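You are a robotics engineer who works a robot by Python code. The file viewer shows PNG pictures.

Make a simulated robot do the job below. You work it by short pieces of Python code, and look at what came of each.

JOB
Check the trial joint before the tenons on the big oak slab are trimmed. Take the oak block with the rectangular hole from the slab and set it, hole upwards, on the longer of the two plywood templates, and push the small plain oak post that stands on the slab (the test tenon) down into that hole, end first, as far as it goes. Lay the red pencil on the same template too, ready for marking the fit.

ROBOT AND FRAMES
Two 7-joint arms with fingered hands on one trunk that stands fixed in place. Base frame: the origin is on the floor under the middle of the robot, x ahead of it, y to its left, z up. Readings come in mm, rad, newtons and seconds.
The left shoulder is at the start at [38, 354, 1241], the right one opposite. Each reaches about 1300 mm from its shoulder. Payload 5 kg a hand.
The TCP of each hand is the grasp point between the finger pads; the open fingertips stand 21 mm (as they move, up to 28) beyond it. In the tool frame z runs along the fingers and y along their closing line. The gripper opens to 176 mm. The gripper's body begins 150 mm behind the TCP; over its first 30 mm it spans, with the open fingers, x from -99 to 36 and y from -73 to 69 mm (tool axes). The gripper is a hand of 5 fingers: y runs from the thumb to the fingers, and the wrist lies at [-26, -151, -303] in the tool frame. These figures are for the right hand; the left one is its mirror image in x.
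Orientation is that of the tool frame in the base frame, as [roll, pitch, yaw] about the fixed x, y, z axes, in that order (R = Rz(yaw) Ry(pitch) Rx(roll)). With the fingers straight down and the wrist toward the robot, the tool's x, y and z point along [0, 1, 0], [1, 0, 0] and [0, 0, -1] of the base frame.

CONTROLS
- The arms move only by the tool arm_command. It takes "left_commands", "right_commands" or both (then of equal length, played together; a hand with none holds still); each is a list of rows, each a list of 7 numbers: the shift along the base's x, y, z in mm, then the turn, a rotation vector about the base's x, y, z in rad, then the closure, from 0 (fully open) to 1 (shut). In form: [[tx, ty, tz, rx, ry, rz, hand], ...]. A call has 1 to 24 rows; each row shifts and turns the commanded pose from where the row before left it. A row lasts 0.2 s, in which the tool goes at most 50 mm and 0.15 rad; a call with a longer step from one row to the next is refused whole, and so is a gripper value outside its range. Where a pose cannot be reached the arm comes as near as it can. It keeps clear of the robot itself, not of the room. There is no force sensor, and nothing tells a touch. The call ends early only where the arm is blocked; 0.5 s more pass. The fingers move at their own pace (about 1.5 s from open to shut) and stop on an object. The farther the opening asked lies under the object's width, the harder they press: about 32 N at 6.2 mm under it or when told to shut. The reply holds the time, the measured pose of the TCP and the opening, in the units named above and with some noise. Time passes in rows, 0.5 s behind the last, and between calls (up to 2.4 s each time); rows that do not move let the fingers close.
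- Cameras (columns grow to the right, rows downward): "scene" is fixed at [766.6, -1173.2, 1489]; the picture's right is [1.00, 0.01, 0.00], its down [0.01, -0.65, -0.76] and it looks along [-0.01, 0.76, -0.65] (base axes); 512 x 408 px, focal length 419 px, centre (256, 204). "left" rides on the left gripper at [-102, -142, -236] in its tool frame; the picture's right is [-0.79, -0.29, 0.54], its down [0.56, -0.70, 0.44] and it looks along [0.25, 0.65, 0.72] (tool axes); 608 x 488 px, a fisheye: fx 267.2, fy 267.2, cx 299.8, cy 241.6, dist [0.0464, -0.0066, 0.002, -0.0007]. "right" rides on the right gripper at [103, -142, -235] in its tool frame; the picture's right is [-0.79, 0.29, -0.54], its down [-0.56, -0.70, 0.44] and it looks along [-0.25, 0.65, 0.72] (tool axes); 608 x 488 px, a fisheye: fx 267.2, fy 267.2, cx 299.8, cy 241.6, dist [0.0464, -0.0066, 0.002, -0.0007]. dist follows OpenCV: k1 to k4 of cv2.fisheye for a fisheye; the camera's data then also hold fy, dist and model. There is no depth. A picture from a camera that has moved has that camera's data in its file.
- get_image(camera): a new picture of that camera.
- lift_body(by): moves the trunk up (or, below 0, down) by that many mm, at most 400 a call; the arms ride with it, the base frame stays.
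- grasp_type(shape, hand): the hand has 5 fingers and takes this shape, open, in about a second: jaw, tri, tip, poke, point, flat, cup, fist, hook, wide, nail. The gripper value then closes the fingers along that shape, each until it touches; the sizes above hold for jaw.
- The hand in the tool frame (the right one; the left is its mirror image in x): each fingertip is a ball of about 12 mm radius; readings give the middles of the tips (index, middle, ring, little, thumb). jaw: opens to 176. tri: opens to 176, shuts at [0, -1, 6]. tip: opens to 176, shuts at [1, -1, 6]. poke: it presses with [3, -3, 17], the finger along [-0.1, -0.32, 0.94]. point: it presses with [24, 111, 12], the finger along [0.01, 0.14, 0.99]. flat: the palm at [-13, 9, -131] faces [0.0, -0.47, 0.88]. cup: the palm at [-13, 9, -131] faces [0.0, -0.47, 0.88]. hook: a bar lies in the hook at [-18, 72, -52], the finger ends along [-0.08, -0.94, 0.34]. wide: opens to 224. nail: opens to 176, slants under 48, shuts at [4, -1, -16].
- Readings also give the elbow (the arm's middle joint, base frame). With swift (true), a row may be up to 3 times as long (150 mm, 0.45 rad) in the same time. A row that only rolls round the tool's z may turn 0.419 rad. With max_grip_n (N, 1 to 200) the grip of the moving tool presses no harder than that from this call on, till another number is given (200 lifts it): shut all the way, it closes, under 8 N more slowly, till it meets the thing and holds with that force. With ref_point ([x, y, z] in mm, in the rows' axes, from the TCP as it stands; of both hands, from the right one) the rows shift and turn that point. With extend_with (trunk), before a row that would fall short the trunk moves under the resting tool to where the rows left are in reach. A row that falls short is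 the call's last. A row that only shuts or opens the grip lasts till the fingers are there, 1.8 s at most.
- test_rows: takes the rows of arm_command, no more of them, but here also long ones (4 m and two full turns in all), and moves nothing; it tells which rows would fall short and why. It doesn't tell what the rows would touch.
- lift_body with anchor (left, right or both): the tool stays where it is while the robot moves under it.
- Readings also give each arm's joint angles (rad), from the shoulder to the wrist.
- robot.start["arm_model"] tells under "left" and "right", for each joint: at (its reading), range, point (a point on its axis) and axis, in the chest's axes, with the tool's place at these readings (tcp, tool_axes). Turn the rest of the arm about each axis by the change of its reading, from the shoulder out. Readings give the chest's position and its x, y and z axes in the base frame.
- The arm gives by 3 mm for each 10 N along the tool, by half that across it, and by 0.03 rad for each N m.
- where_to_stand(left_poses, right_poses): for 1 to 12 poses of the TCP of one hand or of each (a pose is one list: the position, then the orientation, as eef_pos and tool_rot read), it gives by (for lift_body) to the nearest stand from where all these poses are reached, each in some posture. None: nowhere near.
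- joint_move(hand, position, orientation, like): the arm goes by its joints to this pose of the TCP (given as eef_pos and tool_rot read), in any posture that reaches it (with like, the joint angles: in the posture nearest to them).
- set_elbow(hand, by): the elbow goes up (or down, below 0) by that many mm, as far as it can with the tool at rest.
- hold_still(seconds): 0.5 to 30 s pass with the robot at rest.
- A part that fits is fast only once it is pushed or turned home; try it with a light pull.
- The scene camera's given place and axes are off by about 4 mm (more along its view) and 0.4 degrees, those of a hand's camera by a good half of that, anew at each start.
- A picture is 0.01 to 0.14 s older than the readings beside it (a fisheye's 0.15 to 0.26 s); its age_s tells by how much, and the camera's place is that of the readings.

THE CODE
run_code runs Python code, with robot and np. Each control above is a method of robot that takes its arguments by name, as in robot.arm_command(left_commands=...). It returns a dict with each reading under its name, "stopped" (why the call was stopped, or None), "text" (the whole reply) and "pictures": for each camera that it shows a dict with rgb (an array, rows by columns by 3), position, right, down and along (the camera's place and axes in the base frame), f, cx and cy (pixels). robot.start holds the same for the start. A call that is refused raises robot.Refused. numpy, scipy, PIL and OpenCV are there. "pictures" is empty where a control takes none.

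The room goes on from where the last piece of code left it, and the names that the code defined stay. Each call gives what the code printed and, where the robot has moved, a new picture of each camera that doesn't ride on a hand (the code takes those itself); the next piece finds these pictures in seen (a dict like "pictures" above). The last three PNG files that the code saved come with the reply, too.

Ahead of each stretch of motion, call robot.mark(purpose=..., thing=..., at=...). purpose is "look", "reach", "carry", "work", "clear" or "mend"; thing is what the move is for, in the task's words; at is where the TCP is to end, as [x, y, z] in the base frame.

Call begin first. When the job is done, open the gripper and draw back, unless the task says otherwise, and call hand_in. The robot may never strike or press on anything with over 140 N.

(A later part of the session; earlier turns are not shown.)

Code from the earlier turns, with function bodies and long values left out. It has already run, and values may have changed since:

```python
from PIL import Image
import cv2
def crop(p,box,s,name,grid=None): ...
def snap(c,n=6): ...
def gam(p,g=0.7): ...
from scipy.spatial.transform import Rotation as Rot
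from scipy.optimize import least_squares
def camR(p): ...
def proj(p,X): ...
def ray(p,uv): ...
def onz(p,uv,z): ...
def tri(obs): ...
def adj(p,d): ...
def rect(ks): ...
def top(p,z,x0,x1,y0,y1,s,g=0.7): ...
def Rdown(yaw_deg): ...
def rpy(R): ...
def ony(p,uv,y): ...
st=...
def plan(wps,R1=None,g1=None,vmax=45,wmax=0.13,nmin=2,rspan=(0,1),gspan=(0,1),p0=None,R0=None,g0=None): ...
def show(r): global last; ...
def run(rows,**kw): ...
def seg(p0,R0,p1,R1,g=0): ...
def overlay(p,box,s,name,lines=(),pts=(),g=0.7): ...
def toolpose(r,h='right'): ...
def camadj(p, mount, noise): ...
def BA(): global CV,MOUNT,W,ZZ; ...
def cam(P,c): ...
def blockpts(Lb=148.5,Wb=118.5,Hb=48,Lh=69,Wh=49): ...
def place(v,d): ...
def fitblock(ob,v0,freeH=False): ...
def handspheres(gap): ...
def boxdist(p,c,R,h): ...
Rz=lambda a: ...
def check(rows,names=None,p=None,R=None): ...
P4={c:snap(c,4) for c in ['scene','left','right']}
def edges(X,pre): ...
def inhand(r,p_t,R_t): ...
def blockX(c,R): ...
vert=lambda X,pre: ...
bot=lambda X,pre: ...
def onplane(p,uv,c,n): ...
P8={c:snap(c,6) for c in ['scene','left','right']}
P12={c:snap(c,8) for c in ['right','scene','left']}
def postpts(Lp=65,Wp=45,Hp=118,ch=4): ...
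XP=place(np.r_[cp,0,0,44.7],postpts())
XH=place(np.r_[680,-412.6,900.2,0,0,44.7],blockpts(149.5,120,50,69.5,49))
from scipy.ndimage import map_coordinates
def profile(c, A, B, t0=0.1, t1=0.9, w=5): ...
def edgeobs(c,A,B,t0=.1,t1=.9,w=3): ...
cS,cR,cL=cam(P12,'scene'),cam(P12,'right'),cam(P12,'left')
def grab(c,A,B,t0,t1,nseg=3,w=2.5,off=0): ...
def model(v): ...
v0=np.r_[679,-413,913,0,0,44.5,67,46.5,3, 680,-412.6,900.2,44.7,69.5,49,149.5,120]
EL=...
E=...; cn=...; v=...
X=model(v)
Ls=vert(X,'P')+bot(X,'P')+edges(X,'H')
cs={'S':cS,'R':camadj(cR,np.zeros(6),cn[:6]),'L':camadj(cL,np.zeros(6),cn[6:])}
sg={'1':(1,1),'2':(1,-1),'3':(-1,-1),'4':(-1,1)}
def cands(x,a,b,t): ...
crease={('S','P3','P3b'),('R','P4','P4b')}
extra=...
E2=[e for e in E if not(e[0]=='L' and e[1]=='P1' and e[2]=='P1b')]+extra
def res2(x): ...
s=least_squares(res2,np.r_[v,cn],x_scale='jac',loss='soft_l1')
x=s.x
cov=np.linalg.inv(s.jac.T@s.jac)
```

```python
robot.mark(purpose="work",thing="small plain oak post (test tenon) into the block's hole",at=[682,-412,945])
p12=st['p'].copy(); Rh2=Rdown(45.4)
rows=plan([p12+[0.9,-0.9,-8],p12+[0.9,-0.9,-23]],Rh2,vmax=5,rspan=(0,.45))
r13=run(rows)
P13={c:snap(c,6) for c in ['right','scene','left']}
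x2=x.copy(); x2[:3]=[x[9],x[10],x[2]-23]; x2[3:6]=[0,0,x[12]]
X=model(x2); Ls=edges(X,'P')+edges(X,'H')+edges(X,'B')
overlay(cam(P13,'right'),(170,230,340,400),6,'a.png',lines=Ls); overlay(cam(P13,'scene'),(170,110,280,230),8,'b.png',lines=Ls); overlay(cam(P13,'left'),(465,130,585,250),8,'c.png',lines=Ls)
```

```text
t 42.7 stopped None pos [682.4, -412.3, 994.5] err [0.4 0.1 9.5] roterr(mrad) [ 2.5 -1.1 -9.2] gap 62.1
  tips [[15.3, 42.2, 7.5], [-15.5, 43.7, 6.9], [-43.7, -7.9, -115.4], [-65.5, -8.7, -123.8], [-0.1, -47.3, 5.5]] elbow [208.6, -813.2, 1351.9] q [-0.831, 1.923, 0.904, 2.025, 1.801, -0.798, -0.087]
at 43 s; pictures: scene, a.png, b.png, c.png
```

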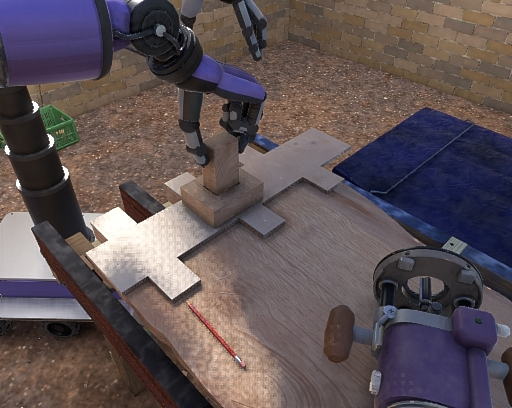

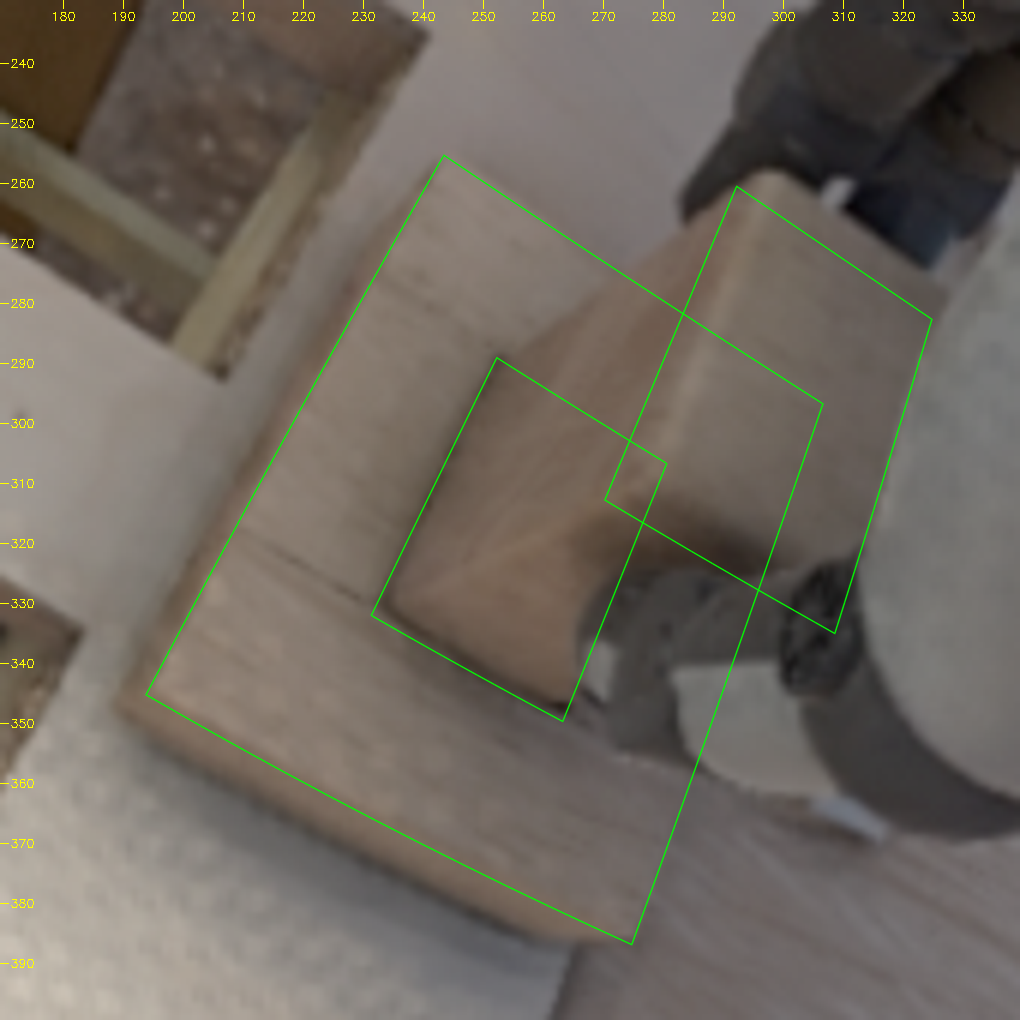

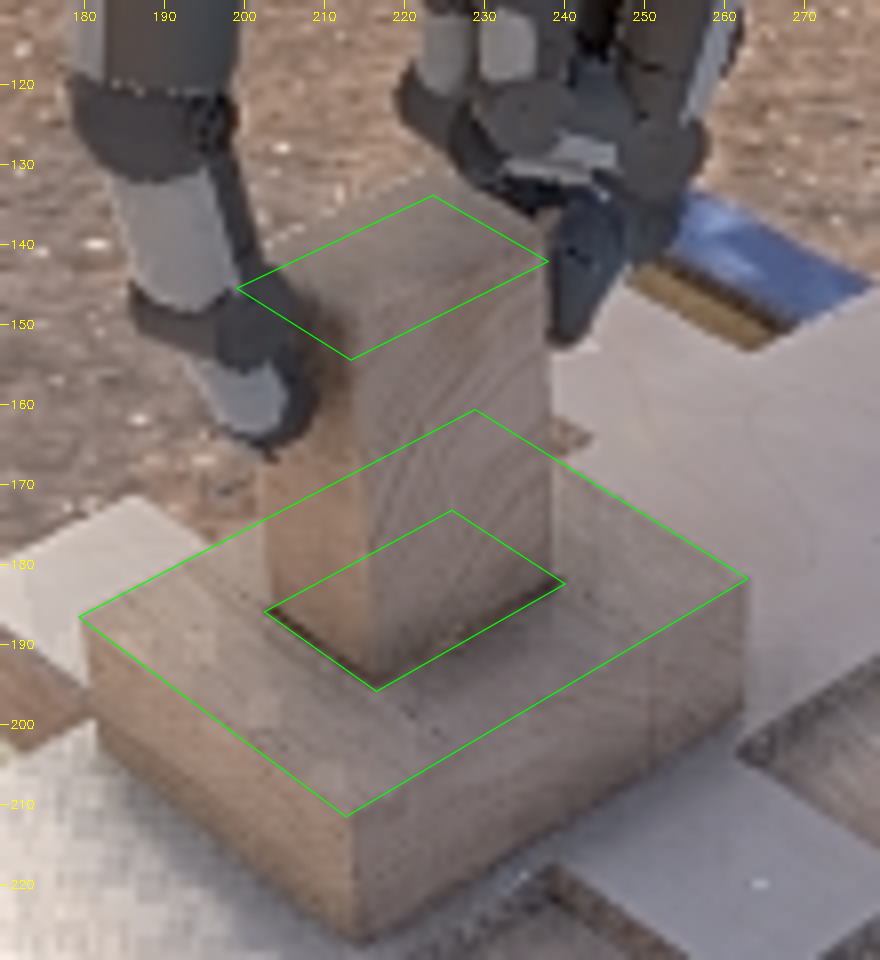

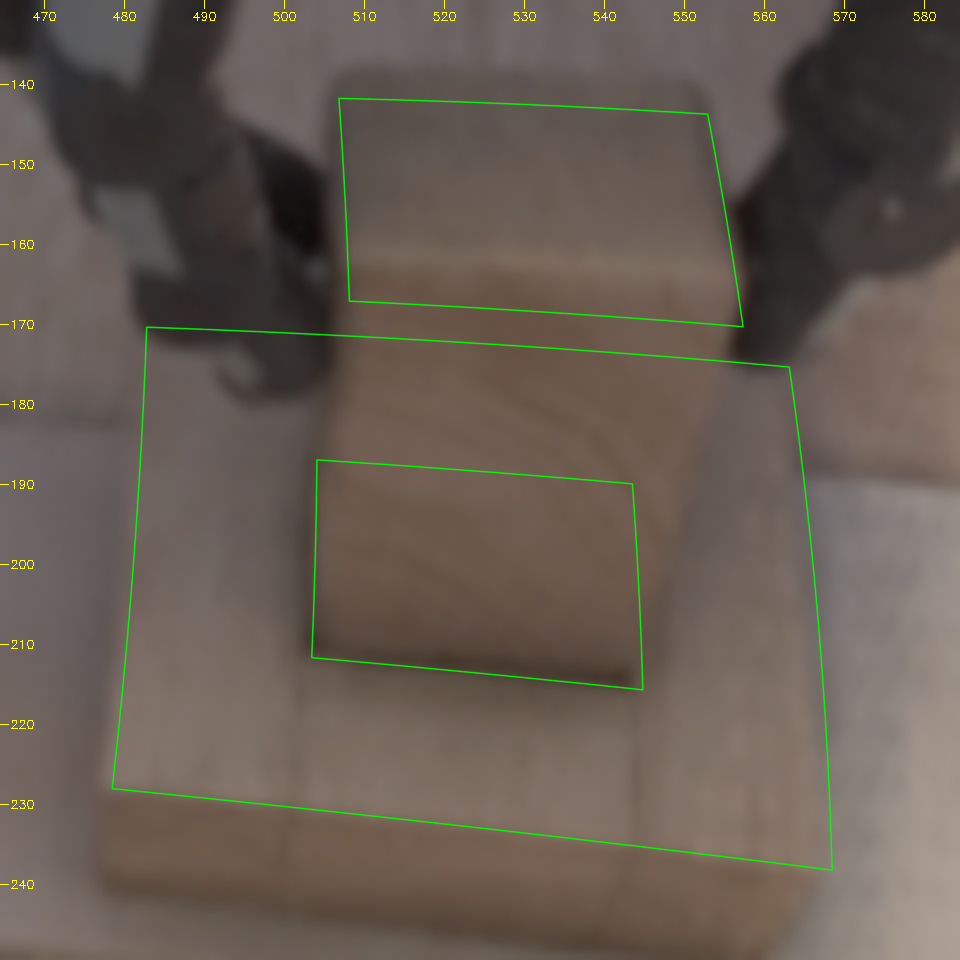

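```python
crop(gam(P13['scene']),(195,165,245,203),22,'b.png',10)
crop(gam(P13['right']),(220,275,285,358),14,'a.png',10)
crop(gam(P13['left']),(492,175,560,225),16,'c.png',10)
cS,cR,cL=cam(P13,'scene'),cam(P13,'right'),cam(P13,'left')
x13=x.copy(); x13[:3]+=[1.2,-1.2,-13.3]; x13[17:]=0
EL2={'S':[('P4','P4b',.62,.9,1),('P3','P3b',.35,.95,2),('P2','P2b',.3,.95,3),('B3','B2',.1,.9,3),('B4','B3',.1,.9,3),('P4','P1',.2,.85,2)],
'R':[('P1','P1b',.05,.28,1),('P1','P1b',.35,.9,3),('P4','P4b',.3,.9,1),('B1','B4',.1,.9,3),('B4','B3',.1,.9,3),('B1','B2',.05,.4,1),('P1','P2',.1,.7,2)],
'L':[('P4','P4b',.4,.9,2),('B1','B4',.1,.9,3),('B3','B4',.4,.9,2),('P2','P3',.15,.85,2)]}
for it in range(2):
    X=model(x13); cs={'S':cS,'R':camadj(cR,np.zeros(6),x13[17:23]),'L':camadj(cL,np.zeros(6),x13[23:29])}
    E2=[(nm,a,b)+e for nm in EL2 for a,b,t0,t1,ns in EL2[nm] for e in grab(cs[nm],X[a],X[b],t0,t1,ns,w=2.5)]
    def res3(y):
        r=res2(y); r[len(E2)]=(y[2]-899.8)/1
        return np.r_[r,(y[6:17]-x[6:17])/.1]
    s=least_squares(res3,x13,x_scale='jac',loss='soft_l1'); x13=s.x
print('cost',s.cost,'post',x13[:9],'hole',x13[9:17]); print('offset (along, across)',Rz(x13[12]).T@(x13[:3]-x13[9:12]),'yaw',x13[5]-x13[12]); print(np.sqrt(np.diag(np.linalg.inv(s.jac.T@s.jac)))[:6])
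```

```text
cost 15.711826859883743 post [ 679.3 -413.   900.5    0.7    0.9   44.4   67.9   47.2    2.3] hole [ 679.8 -413.4  900.2   44.5   70.4   49.7  149.2  119.2]
offset (along, across) [-0.1  0.6  0.3] yaw -0.10202515564187564
[0.6 0.5 0.4 0.4 0.6 0.6]
at 43 s; pictures: b.png, a.png, c.png
```

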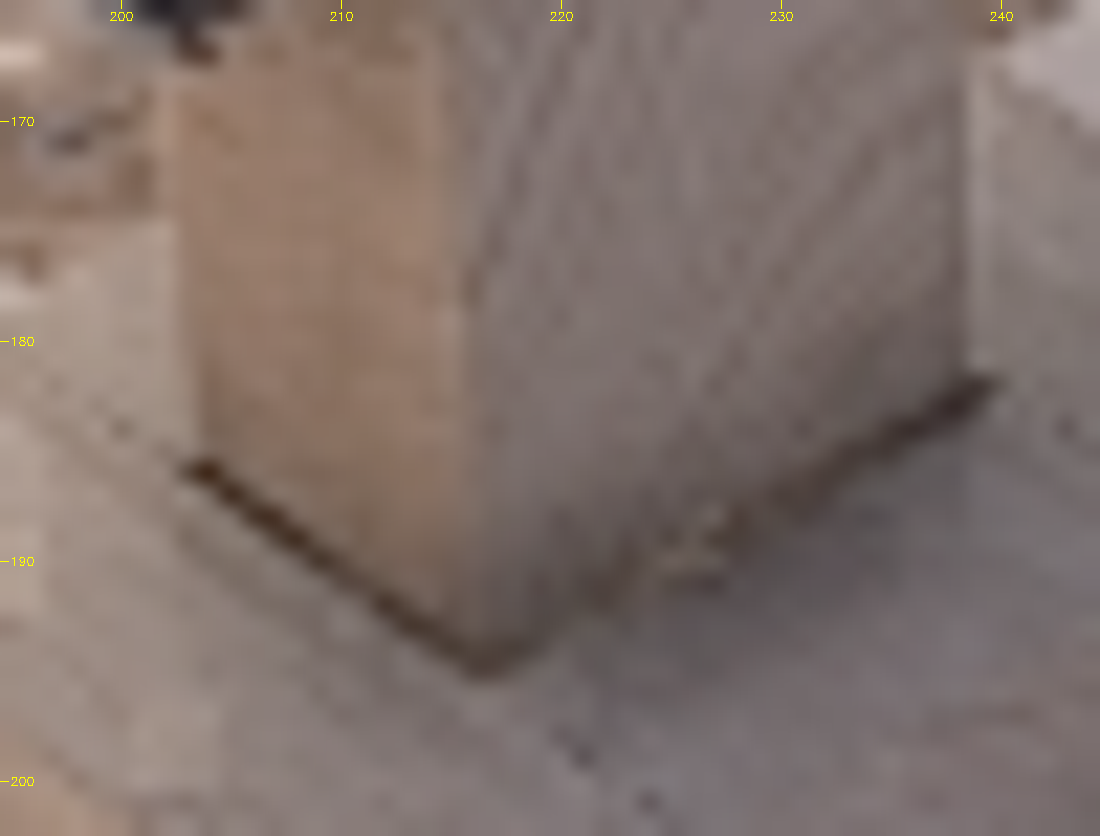

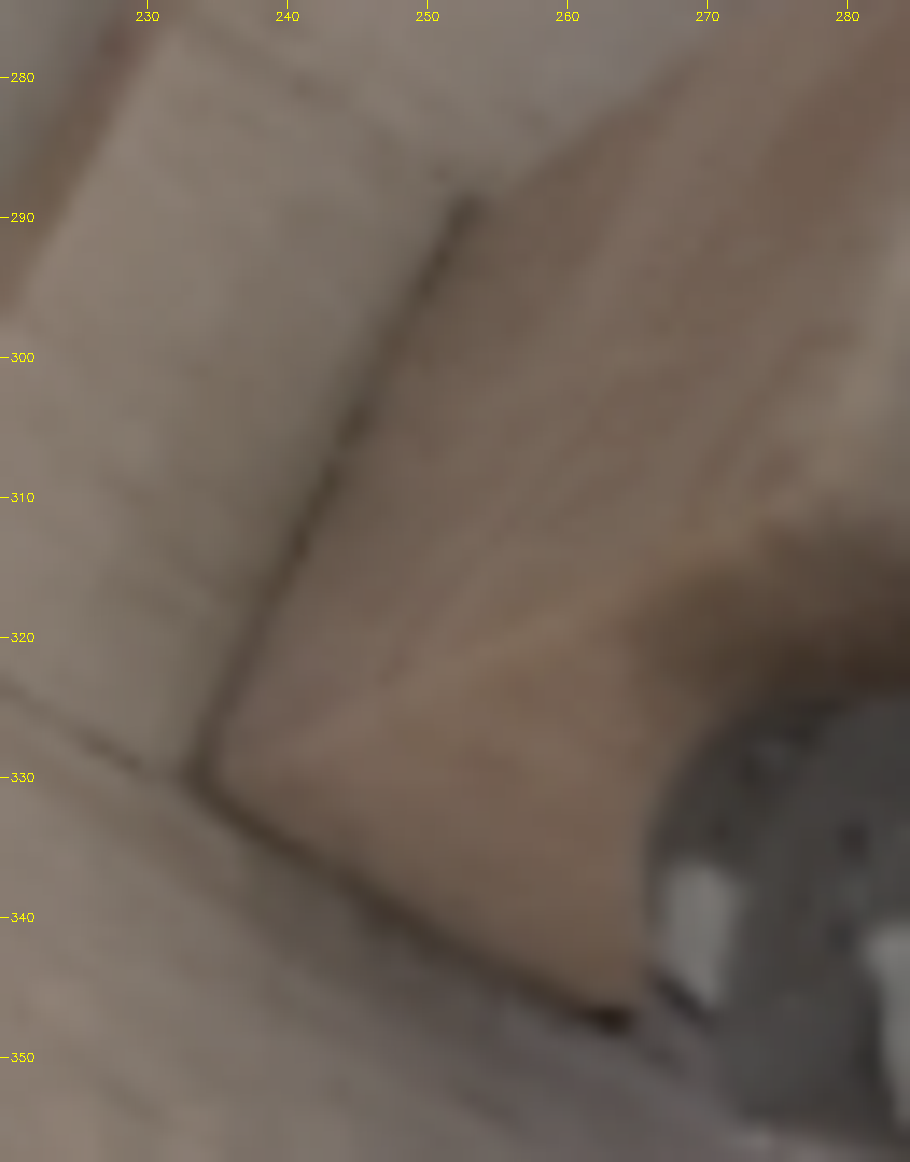

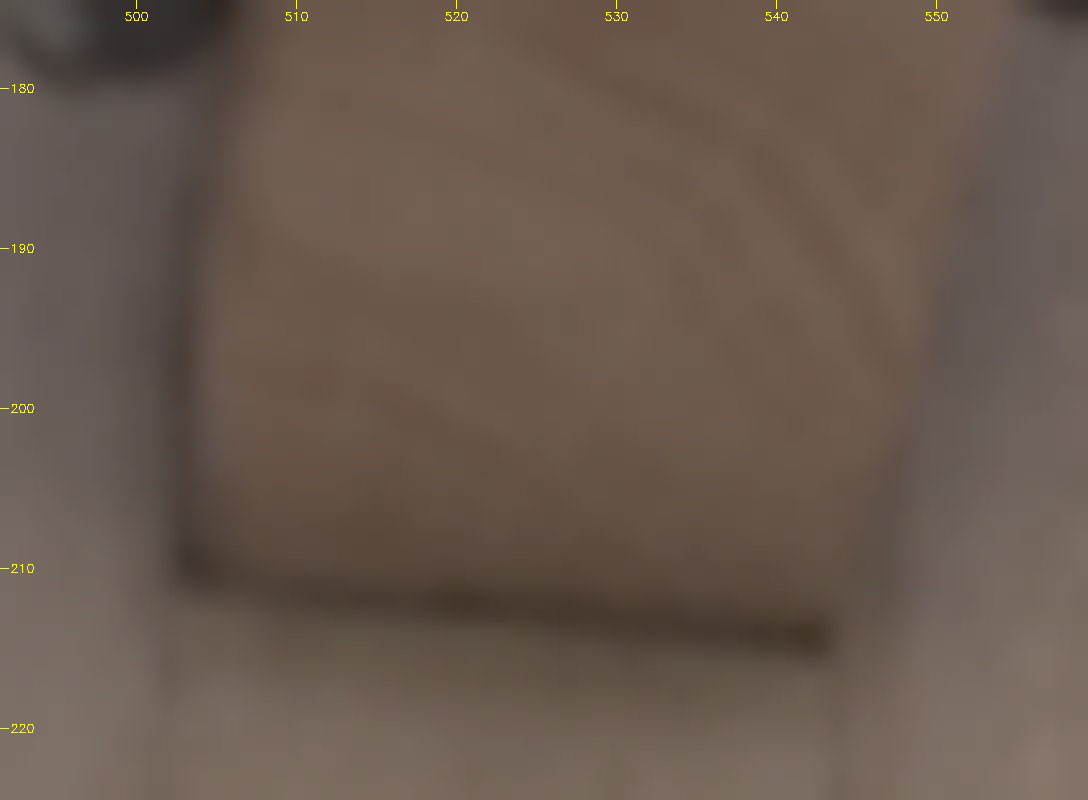

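```python
def shift(a,b,box):
    x0,y0,x1,y1=box; A=a['f32']; B=b['f32']; yy,xx=np.mgrid[y0:y1,x0:x1]
    Ga=cv2.GaussianBlur(A,(0,0),.6); Gb=cv2.GaussianBlur(B,(0,0),.6)
    def f(d,ret=False):
        w=np.stack([map_coordinates(Gb[...,k],[yy+d[1],xx+d[0]],order=3,prefilter=False) for k in range(3)],-1); t=np.stack([map_coordinates(Ga[...,k],[yy*1.,xx*1.],order=3,prefilter=False) for k in range(3)],-1)
        w=w-w.mean((0,1)); t=t-t.mean((0,1)); return (w/w.std()-t/t.std()).ravel()
    best=min(((np.sum(f((dx,dy))**2),dx,dy) for dx in range(-3,4) for dy in range(-3,9)))
    s=least_squares(f,[best[1]+.01,best[2]+.01],diff_step=None,x_scale=1); return np.round(s.x,2).tolist(),round(float(np.sqrt(np.mean(s.fun**2))),2)
print('R post top',shift(P12['right'],P13['right'],(284,268,312,305)))
print('R post corner',shift(P12['right'],P13['right'],(288,253,306,268)))
print('R post low',shift(P12['right'],P13['right'],(246,305,264,328)))
print('R thumb',shift(P12['right'],P13['right'],(268,335,295,355)))
print('S post up',shift(P12['scene'],P13['scene'],(217,143,236,158)))
print('S post low',shift(P12['scene'],P13['scene'],(205,160,236,176)))
print('S block',shift(P12['scene'],P13['scene'],(195,205,250,232)),shift(P8['scene'],P13['scene'],(176,195,200,215)))
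print('L post',shift(P12['left'],P13['left'],(512,150,550,195)))
print('L block',shift(P12['left'],P13['left'],(470,222,570,255)))
import matplotlib; matplotlib.use('Agg'); import matplotlib.pyplot as plt
fig,ax=plt.subplots(5,3,figsize=(14,15))
def cs_(Pp,y): return {'S':cam(Pp,'scene'),'R':camadj(cam(Pp,'right'),np.zeros(6),y[17:23]),'L':camadj(cam(Pp,'left'),np.zeros(6),y[23:29])}
for i,(nm,a,b) in enumerate([('S','H4','H3'),('S','H3','H2'),('R','H1','H4'),('R','H4','H3'),('L','H1','H4')]):
    for j,(t0,t1) in enumerate([(.12,.3),(.4,.6),(.7,.88)]):
        for lab,Pp,y in [('hover',P12,x),('contact',P13,x13)]:
            X=model(y); o,g,u,n,vv=profile(cs_(Pp,y)[nm],X[a],X[b],t0,t1,8); ax[i,j].plot(o,vv.mean(1),label=lab)
        ax[i,j].set_title(f'{nm} {a}-{b} {t0}'); ax[i,j].grid()
plt.tight_layout(); plt.savefig('a.png',dpi=80)
```

```text
R post top ([0.18, -0.08], 0.15)
R post corner ([0.28, -0.11], 0.06)
R post low ([1.68, -1.02], 0.66)
R thumb ([0.05, 0.37], 0.08)
S post up ([0.7, 5.13], 0.2)
S post low ([0.81, 4.82], 0.39)
S block ([-0.01, 0.01], 0.02) ([0.08, -0.06], 0.15)
L post ([-0.82, 5.59], 0.24)
L block ([-0.33, -0.09], 0.09)
Traceback (most recent call last):
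  File "code37", line 19, in <module>
    import matplotlib; matplotlib.use('Agg'); import matplotlib.pyplot as plt
    ^^^^^^^^^^^^^^^^^
ModuleNotFoundError: No module named 'matplotlib'
at 43 s; pictures: none, as the robot has not moved
```

```python
def cs_(Pp,y): return {'S':cam(Pp,'scene'),'R':camadj(cam(Pp,'right'),np.zeros(6),y[17:23]),'L':camadj(cam(Pp,'left'),np.zeros(6),y[23:29])}
img=np.full((5*240,3*420,3),255,np.uint8)
for i,(nm,a,b) in enumerate([('S','H4','H3'),('S','H3','H2'),('R','H1','H4'),('R','H4','H3'),('L','H1','H4')]):
    for j,(t0,t1) in enumerate([(.12,.3),(.4,.6),(.7,.88)]):
        ox,oy=j*420+210,i*240+225
        for k in range(-8,9): cv2.line(img,(ox+k*24,oy),(ox+k*24,oy-210),(225,225,225) if k else (150,150,150),1)
        for col,Pp,y in [((0,0,255),P12,x),((255,0,0),P13,x13)]:
            X=model(y); o,g,u,n,vv=profile(cs_(Pp,y)[nm],X[a],X[b],t0,t1,8)
            cv2.polylines(img,[np.c_[ox+o*24,oy-vv.mean(1)*1.8].astype(np.int32)],False,col,1,cv2.LINE_AA)
        cv2.putText(img,f'{nm} {a}-{b} {t0}',(ox-200,oy-200),0,.5,(0,0,0),1)
Image.fromarray(img).save('a.png')
crop(gam(P4['right'],.6),(185,140,275,255),10,'b.png',10)
for nm,Pp in [('12',P12),('13',P13)]: print(Pp['right']['position'],Pp['left']['position'])
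```

```text
[ 507.4 -439.5 1241.8] [ 516.4 -176.2 1310. ]
[ 508.8 -439.7 1229.7] [ 516.9 -175.2 1310.9]
at 43 s; pictures: a.png, b.png
```

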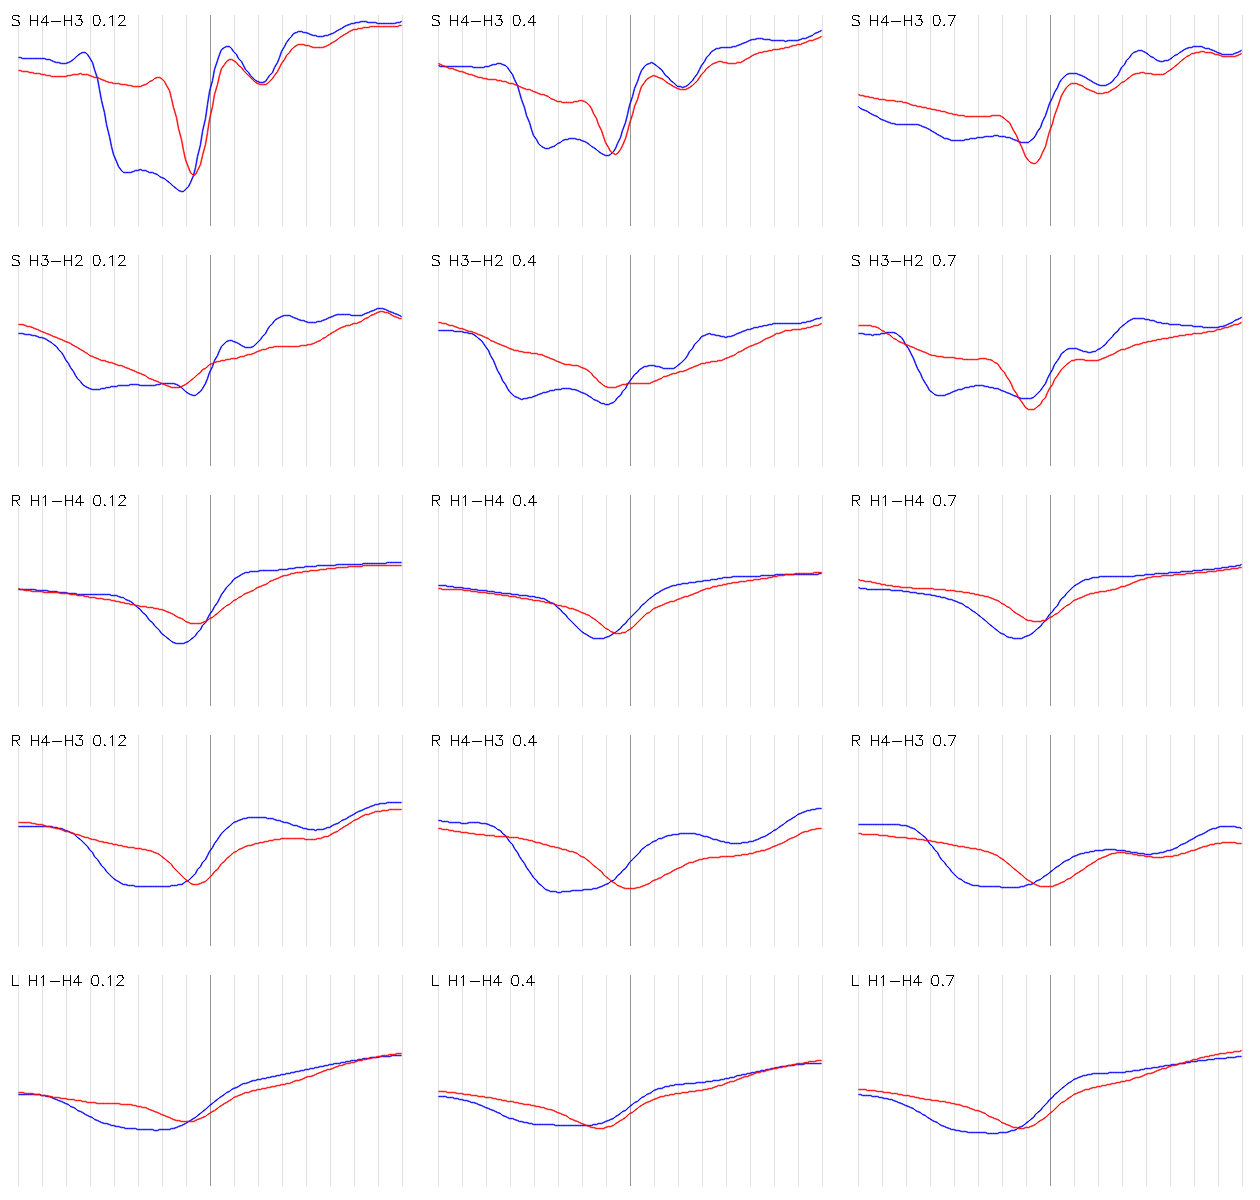

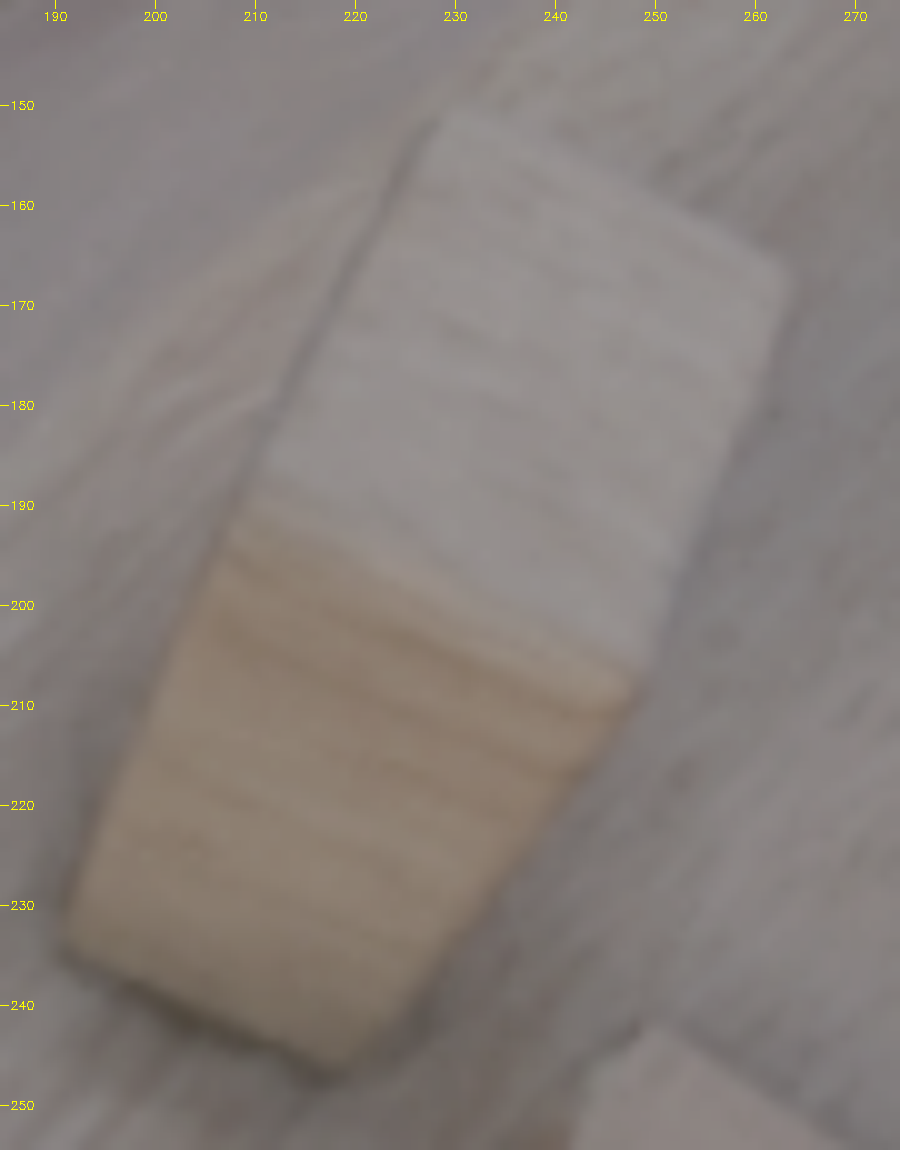

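```python
# post displacement between hover and contact
pc=np.array([680,-413,975.])
def f(d): return np.r_[proj(cS,pc+d)[0]-proj(cS,pc)[0]-[.75,5.05],proj(cL,pc+d)[0]-proj(cL,pc)[0]-[-.49,5.68]]
s=least_squares(f,np.zeros(3)); dd=s.x; print('displacement',dd,'block axes',Rz(44.5).T@dd,s.fun*10)
X=model(x); c12=cs_(P12,x); Rbk=Rz(x[12])
for nm,a,b,axn,sgn in [('S','H4','H3',0,-1),('S','H3','H2',1,-1),('R','H1','H4',1,1),('R','H4','H3',0,-1),('L','H1','H4',1,1)]:
    out=[]
    for t0,t1 in [(.15,.35),(.35,.55),(.55,.75),(.7,.88)]:
        c=c12[nm]; o,g,u,n,vv=profile(c,X[a],X[b],t0,t1,9); lum=vv.mean(1); d=np.gradient(lum)
        def pk(sig,m):
            i=np.argmax(np.where(m,sig,-9)); k=np.abs(o-o[i])<=1.2; w=np.maximum(sig[k]-.5*sig[i],0); return (o[k]*w).sum()/w.sum()
        oh=pk(d,np.abs(o)<1.3); op=pk(-d,(o<-1.6)&(o>-7.5))
        um=proj(c,X[a]+(X[b]-X[a])*(t0+t1)/2)[0]
        Ph=Rbk.T@(onz(c,um+oh*n[20],900.2)-x[9:12]); Pp_=Rbk.T@(onz(c,um+op*n[20],900.2)-x[9:12]); cc=Rbk.T@(c['position']-x[9:12])
        cot=sgn*(cc[axn]-Pp_[axn])/cc[2]; w=sgn*(Ph[axn]-Pp_[axn])
        out.append((round(oh-op,2),round(w,2),round(cot,2),round(w-12.8*cot,2)))
    print(nm,['along','across'][axn],sgn,[tuple(map(float,q)) for q in out])
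```

```text
displacement [  0.2  -0.6 -13.2] block axes [ -0.3  -0.5 -13.2] [-3.6  1.4 -2.2 -1.3]
S along -1 [(4.22, 11.98, 0.76, 2.22), (4.35, 12.27, 0.76, 2.51), (4.61, 12.95, 0.76, 3.17), (4.75, 13.3, 0.76, 3.52)]
S across -1 [(5.92, 18.79, 1.02, 5.77), (5.58, 17.86, 1.02, 4.84), (5.57, 17.96, 1.02, 4.95), (5.6, 18.16, 1.02, 5.14)]
R across 1 [(2.52, 3.67, 0.24, 0.65), (2.5, 3.58, 0.24, 0.56), (2.92, 4.11, 0.24, 1.08), (2.92, 4.05, 0.24, 1.01)]
R along -1 [(4.66, 6.67, 0.33, 2.42), (4.68, 6.73, 0.33, 2.49), (4.63, 6.72, 0.33, 2.48), (4.77, 6.95, 0.33, 2.7)]
L across 1 [(5.49, 10.47, 0.66, 2.07), (5.68, 10.77, 0.66, 2.35), (5.49, 10.33, 0.66, 1.93), (5.08, 9.52, 0.66, 1.13)]
at 43 s; pictures: none, as the robot has not moved
```

```python
bt_=np.array([0,-1.5,95.]); Rbk=Rz(44.5)
b0=st['p']+st['R']@bt_; zc=b0[2]+9.7   # commanded height of the foot when it just touches the rim
Rup=Rdown(45.15)
def pose_(al,ac,z,f):
    Rt=Rot.from_rotvec(Rbk@np.radians([5.0*f,-3.5*f,0])).as_matrix()@Rup
    b=np.r_[(b0+Rbk@[al,ac,0])[:2],zc+z]; return b-Rt@bt_,Rt
def rows_(seq):
    p,R=st['p'],st['R']; out=[]
    for q in seq:
        p1,R1=pose_(*q); out.append(seg(p,R,p1,R1,1.0)); p,R=p1,R1
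    return out
p_,R_=pose_(0,0,0,1); print('corner heights',[(round(float((R_@Rup.T@Rbk@[a*34,b*24,0])[2]),1)) for a,b in [(1,1),(1,-1),(-1,-1),(-1,1)]])
seq=[(0,0,-3,0),(.7,.4,2,.15),(1.5,.8,4.5,.55),(1.5,.8,3.5,.95),(1.5,.8,1,1),(.5,-.3,0,1),(-1.2,-2,-.5,1),(-2.4,-3.2,-1,1),(-2.4,-3.2,-3,.9),(-2.1,-2.9,-5,.75),(-1.8,-2.5,-7,.6)]
robot.mark(purpose="mend",thing="small plain oak post (test tenon), caught on the hole's rim",at=pose_(*seq[-1])[0].round().tolist())
r14=run(rows_(seq))
P14={c:snap(c,6) for c in ['right','scene','left']}
p,R=toolpose(r14); print('foot',p+R@bt_,'aim',st['p']+st['R']@bt_)
crop(gam(P14['right']),(170,230,340,400),6,'a.png',10); crop(gam(P14['scene']),(170,110,280,230),8,'b.png',10); crop(gam(P14['left']),(465,130,585,250),8,'c.png',10)
print('S block',shift(P12['scene'],P14['scene'],(195,205,250,232)))
```

```text
corner heights [4.2, -0.0, -4.2, 0.0]
t 45.4 stopped None pos [683.4, -420.5, 990.9] err [-0.1  0.9  3.3] roterr(mrad) [ 8.   3.4 -7. ] gap 62.1
  tips [[14.5, 42.7, 7.4], [-15.5, 43.7, 6.9], [-43.7, -7.9, -115.4], [-65.5, -8.7, -123.8], [-0.1, -47.3, 5.5]] elbow [196.8, -819.6, 1346.9] q [-0.794, 1.902, 0.84, 1.991, 1.915, -0.757, -0.187]
foot [ 681.1 -414.8  896.1] aim [ 681.4 -416.5  892.7]
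S block ([-0.15, 0.44], 0.15)
at 45 s; pictures: scene, a.png, b.png, c.png
```

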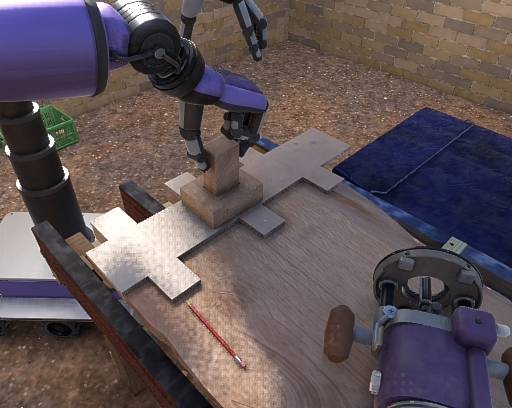

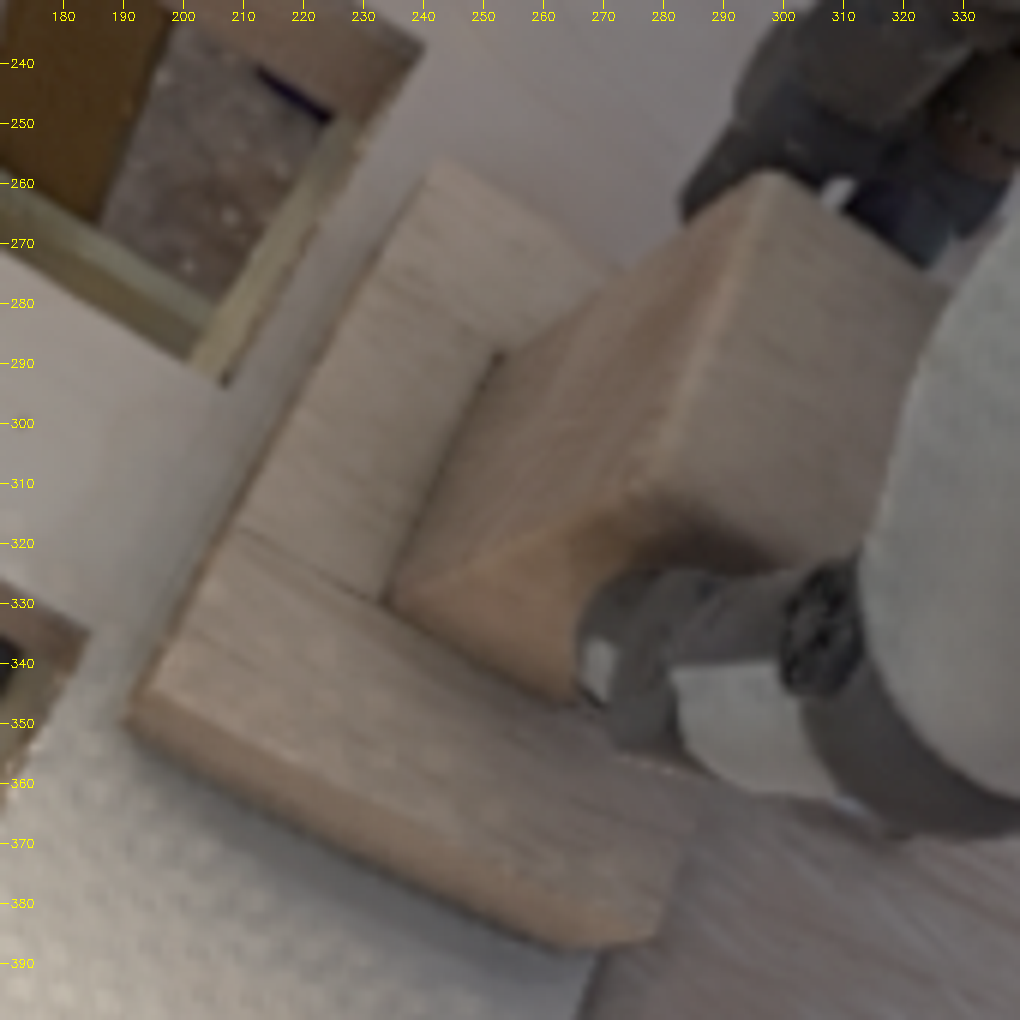

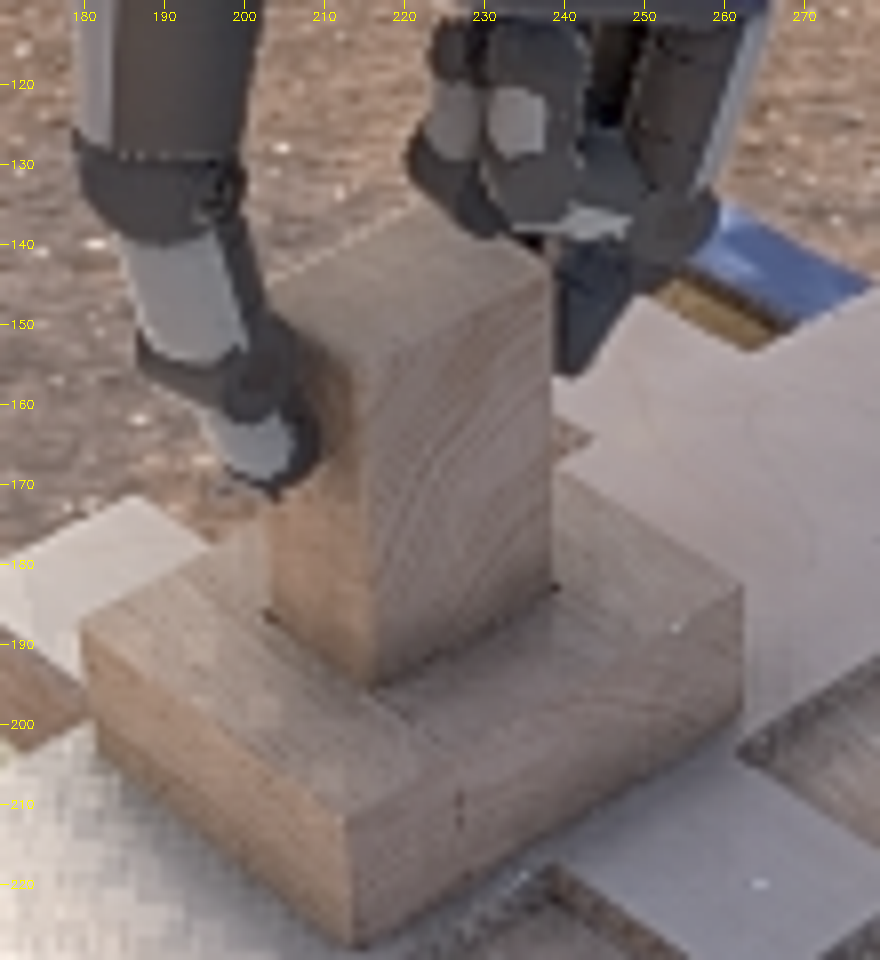

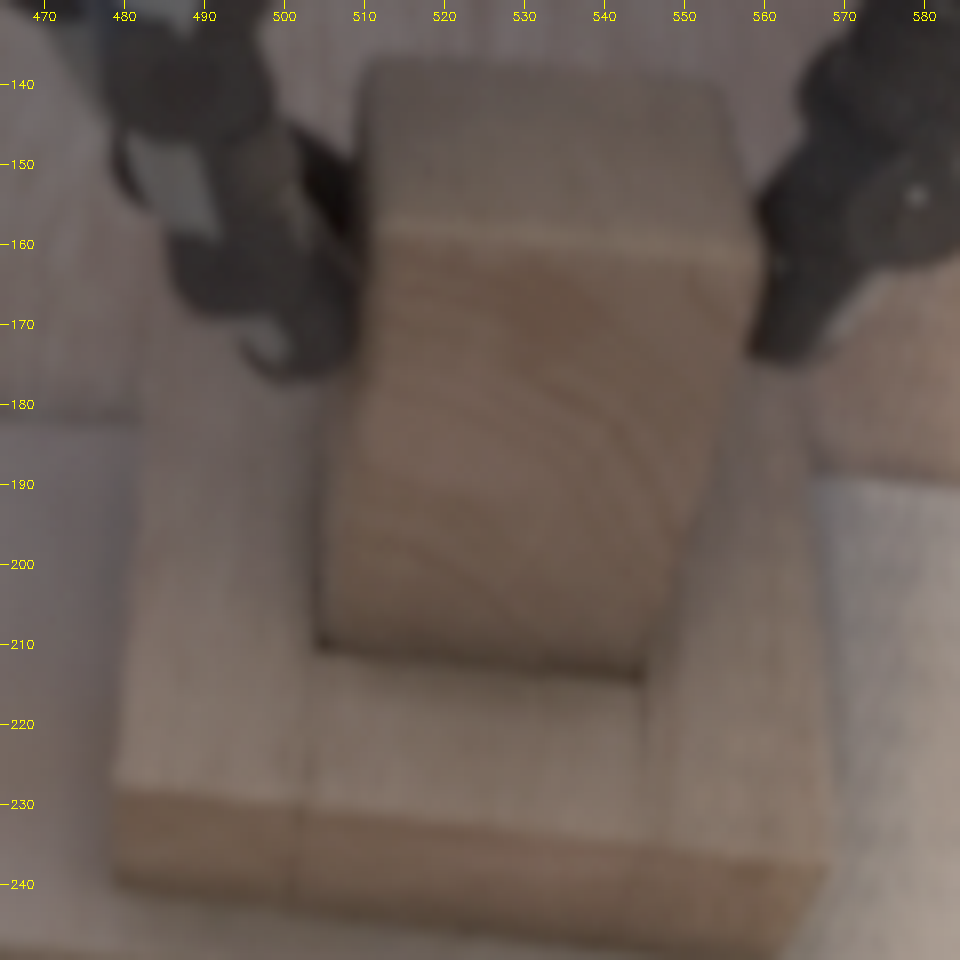

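```python
robot.mark(purpose="work",thing="small plain oak post (test tenon) into the block's hole",at=[682,-414,945])
seq=[(-1.8,-2.3,-7.5,.42),(-1.8,-2.1,-8.5,.22),(-1.8,-2.0,-10,.05),(-1.8,-1.9,-12,-.06),(-1.8,-1.9,-14,-.08)]
r15=run(rows_(seq))
P15={c:snap(c,6) for c in ['right','scene','left']}
p,R=toolpose(r15); print('foot',p+R@bt_,'aim',st['p']+st['R']@bt_,'tilt',1000*Rot.from_matrix(R@Rup.T).as_rotvec())
crop(gam(P15['right']),(170,230,340,400),6,'a.png',10); crop(gam(P15['scene']),(170,110,280,230),8,'b.png',10); crop(gam(P15['left']),(465,130,585,250),8,'c.png',10)
print('S block',shift(P12['scene'],P15['scene'],(195,205,250,232)))
```

```text
t 46.7 stopped None pos [684.0, -414.7, 980.3] err [ 2.1 -0.5 -0.4] roterr(mrad) [ 3.7 -1.  -3.8] gap 62.0
  tips [[14.5, 42.7, 7.4], [-15.5, 43.7, 6.9], [-43.7, -7.9, -115.4], [-65.5, -8.7, -123.8], [0.7, -46.8, 5.6]] elbow [208.9, -808.2, 1363.0] q [-0.768, 1.943, 0.805, 2.03, 1.805, -0.75, -0.093]
foot [ 683.2 -416.2  885.3] aim [ 681.  -416.1  885.7] tilt [-4.7 -2.4 -3.8]
S block ([-0.27, 0.49], 0.16)
at 47 s; pictures: scene, a.png, b.png, c.png
```

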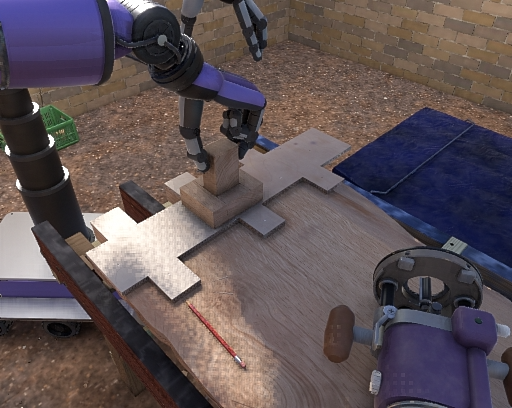

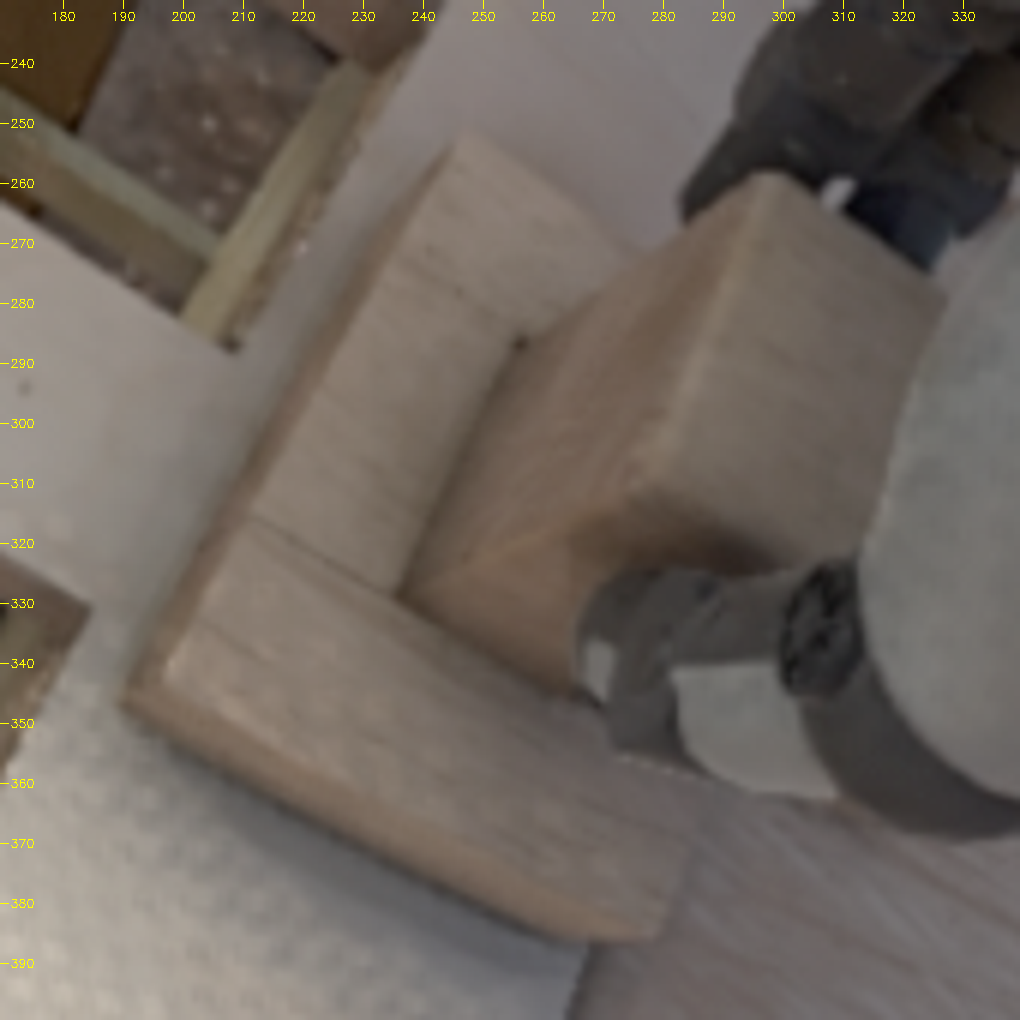

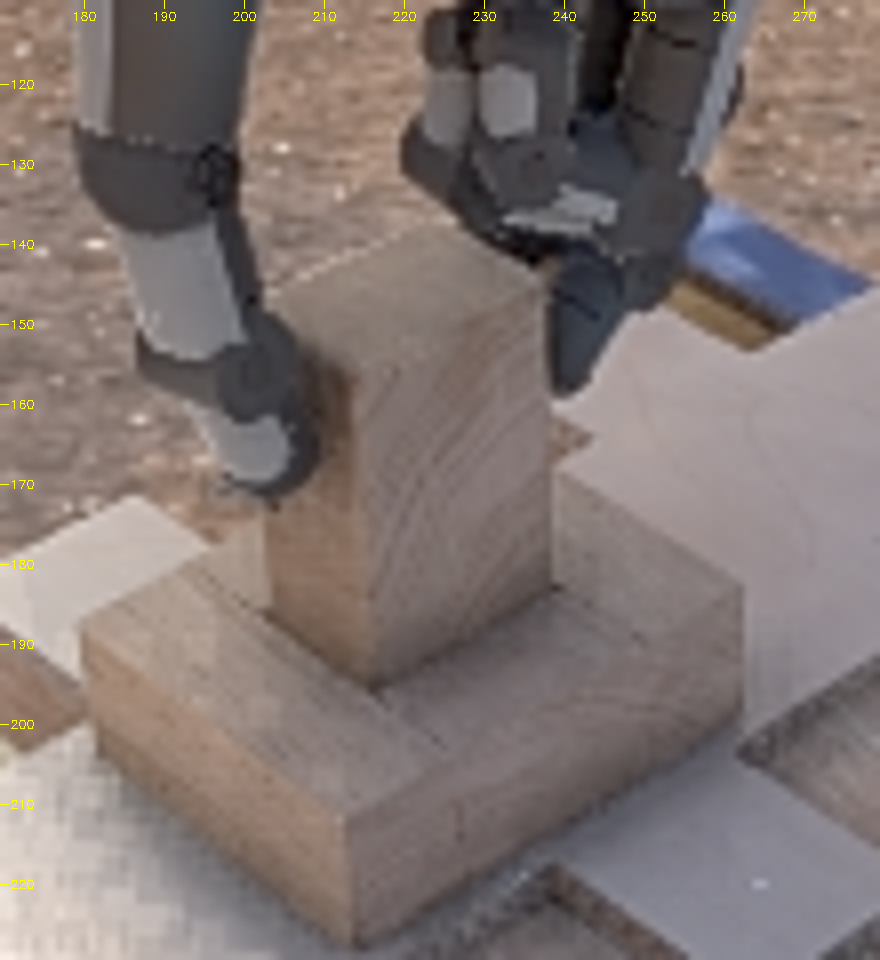

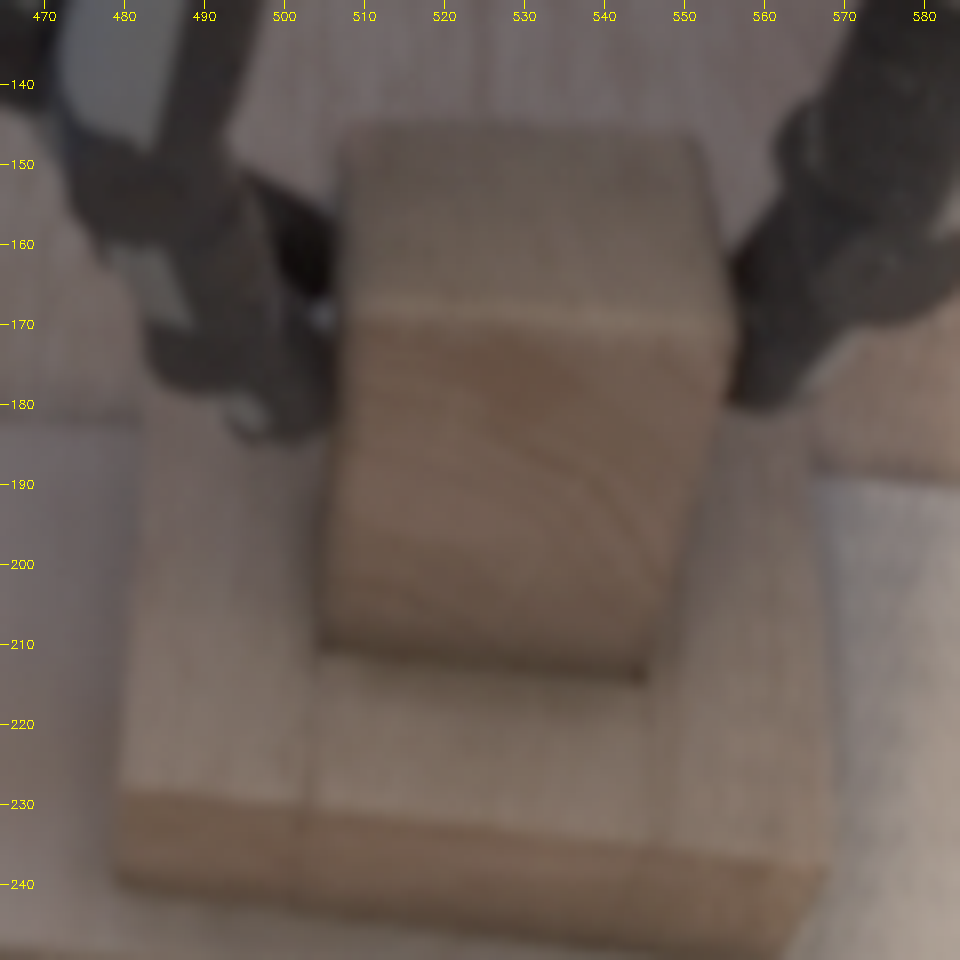

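```python
seq=[(-1.8,-1.9,z,f) for z,f in [(-17,-.06),(-23,-.05),(-30,-.04),(-37,-.04),(-43,-.04),(-48,-.04),(-52,-.04),(-54,-.04)]]
r16=run(rows_(seq))
P16={c:snap(c,6) for c in ['right','scene','left']}
p,R=toolpose(r16); print('foot',p+R@bt_,'aim',st['p']+st['R']@bt_,'tilt',1000*Rot.from_matrix(R@Rup.T).as_rotvec())
x2=x.copy(); x2[9:11]=[679.2,-415]; x2[:3]=[679.2,-415,850]; x2[3:6]=[0,0,x[12]]; x2[6:8]=[66,46]
X=model(x2); Ls=edges(X,'P')+edges(X,'B')
overlay(cam(P16,'right'),(170,210,360,400),5,'a.png',lines=Ls); overlay(cam(P16,'scene'),(170,110,280,230),8,'b.png',lines=Ls); overlay(cam(P16,'left'),(465,130,585,250),8,'c.png',lines=Ls)
print('S block',shift(P12['scene'],P16['scene'],(195,205,250,232)),'post in hand',shift(P12['right'],P16['right'],(288,253,306,268)))
```

```text
t 48.4 stopped None pos [681.8, -412.8, 943.9] err [-0.2  1.8  3.2] roterr(mrad) [ 1.8 -5.4 -6.8] gap 61.6
  tips [[14.9, 41.7, 7.4], [-14.7, 42.0, 6.9], [-43.7, -7.9, -115.4], [-65.5, -8.7, -123.8], [0.3, -46.7, 4.7]] elbow [213.4, -809.5, 1354.5] q [-0.808, 1.948, 0.77, 2.035, 1.761, -0.684, -0.084]
foot [ 681.3 -414.1  848.9] aim [ 681.  -416.1  845.7] tilt [-2.4 -6.1 -6.8]
S block ([-0.36, 0.57], 0.21) post in hand ([0.01, 0.26], 0.07)
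at 48 s; pictures: scene, a.png, b.png, c.png
```

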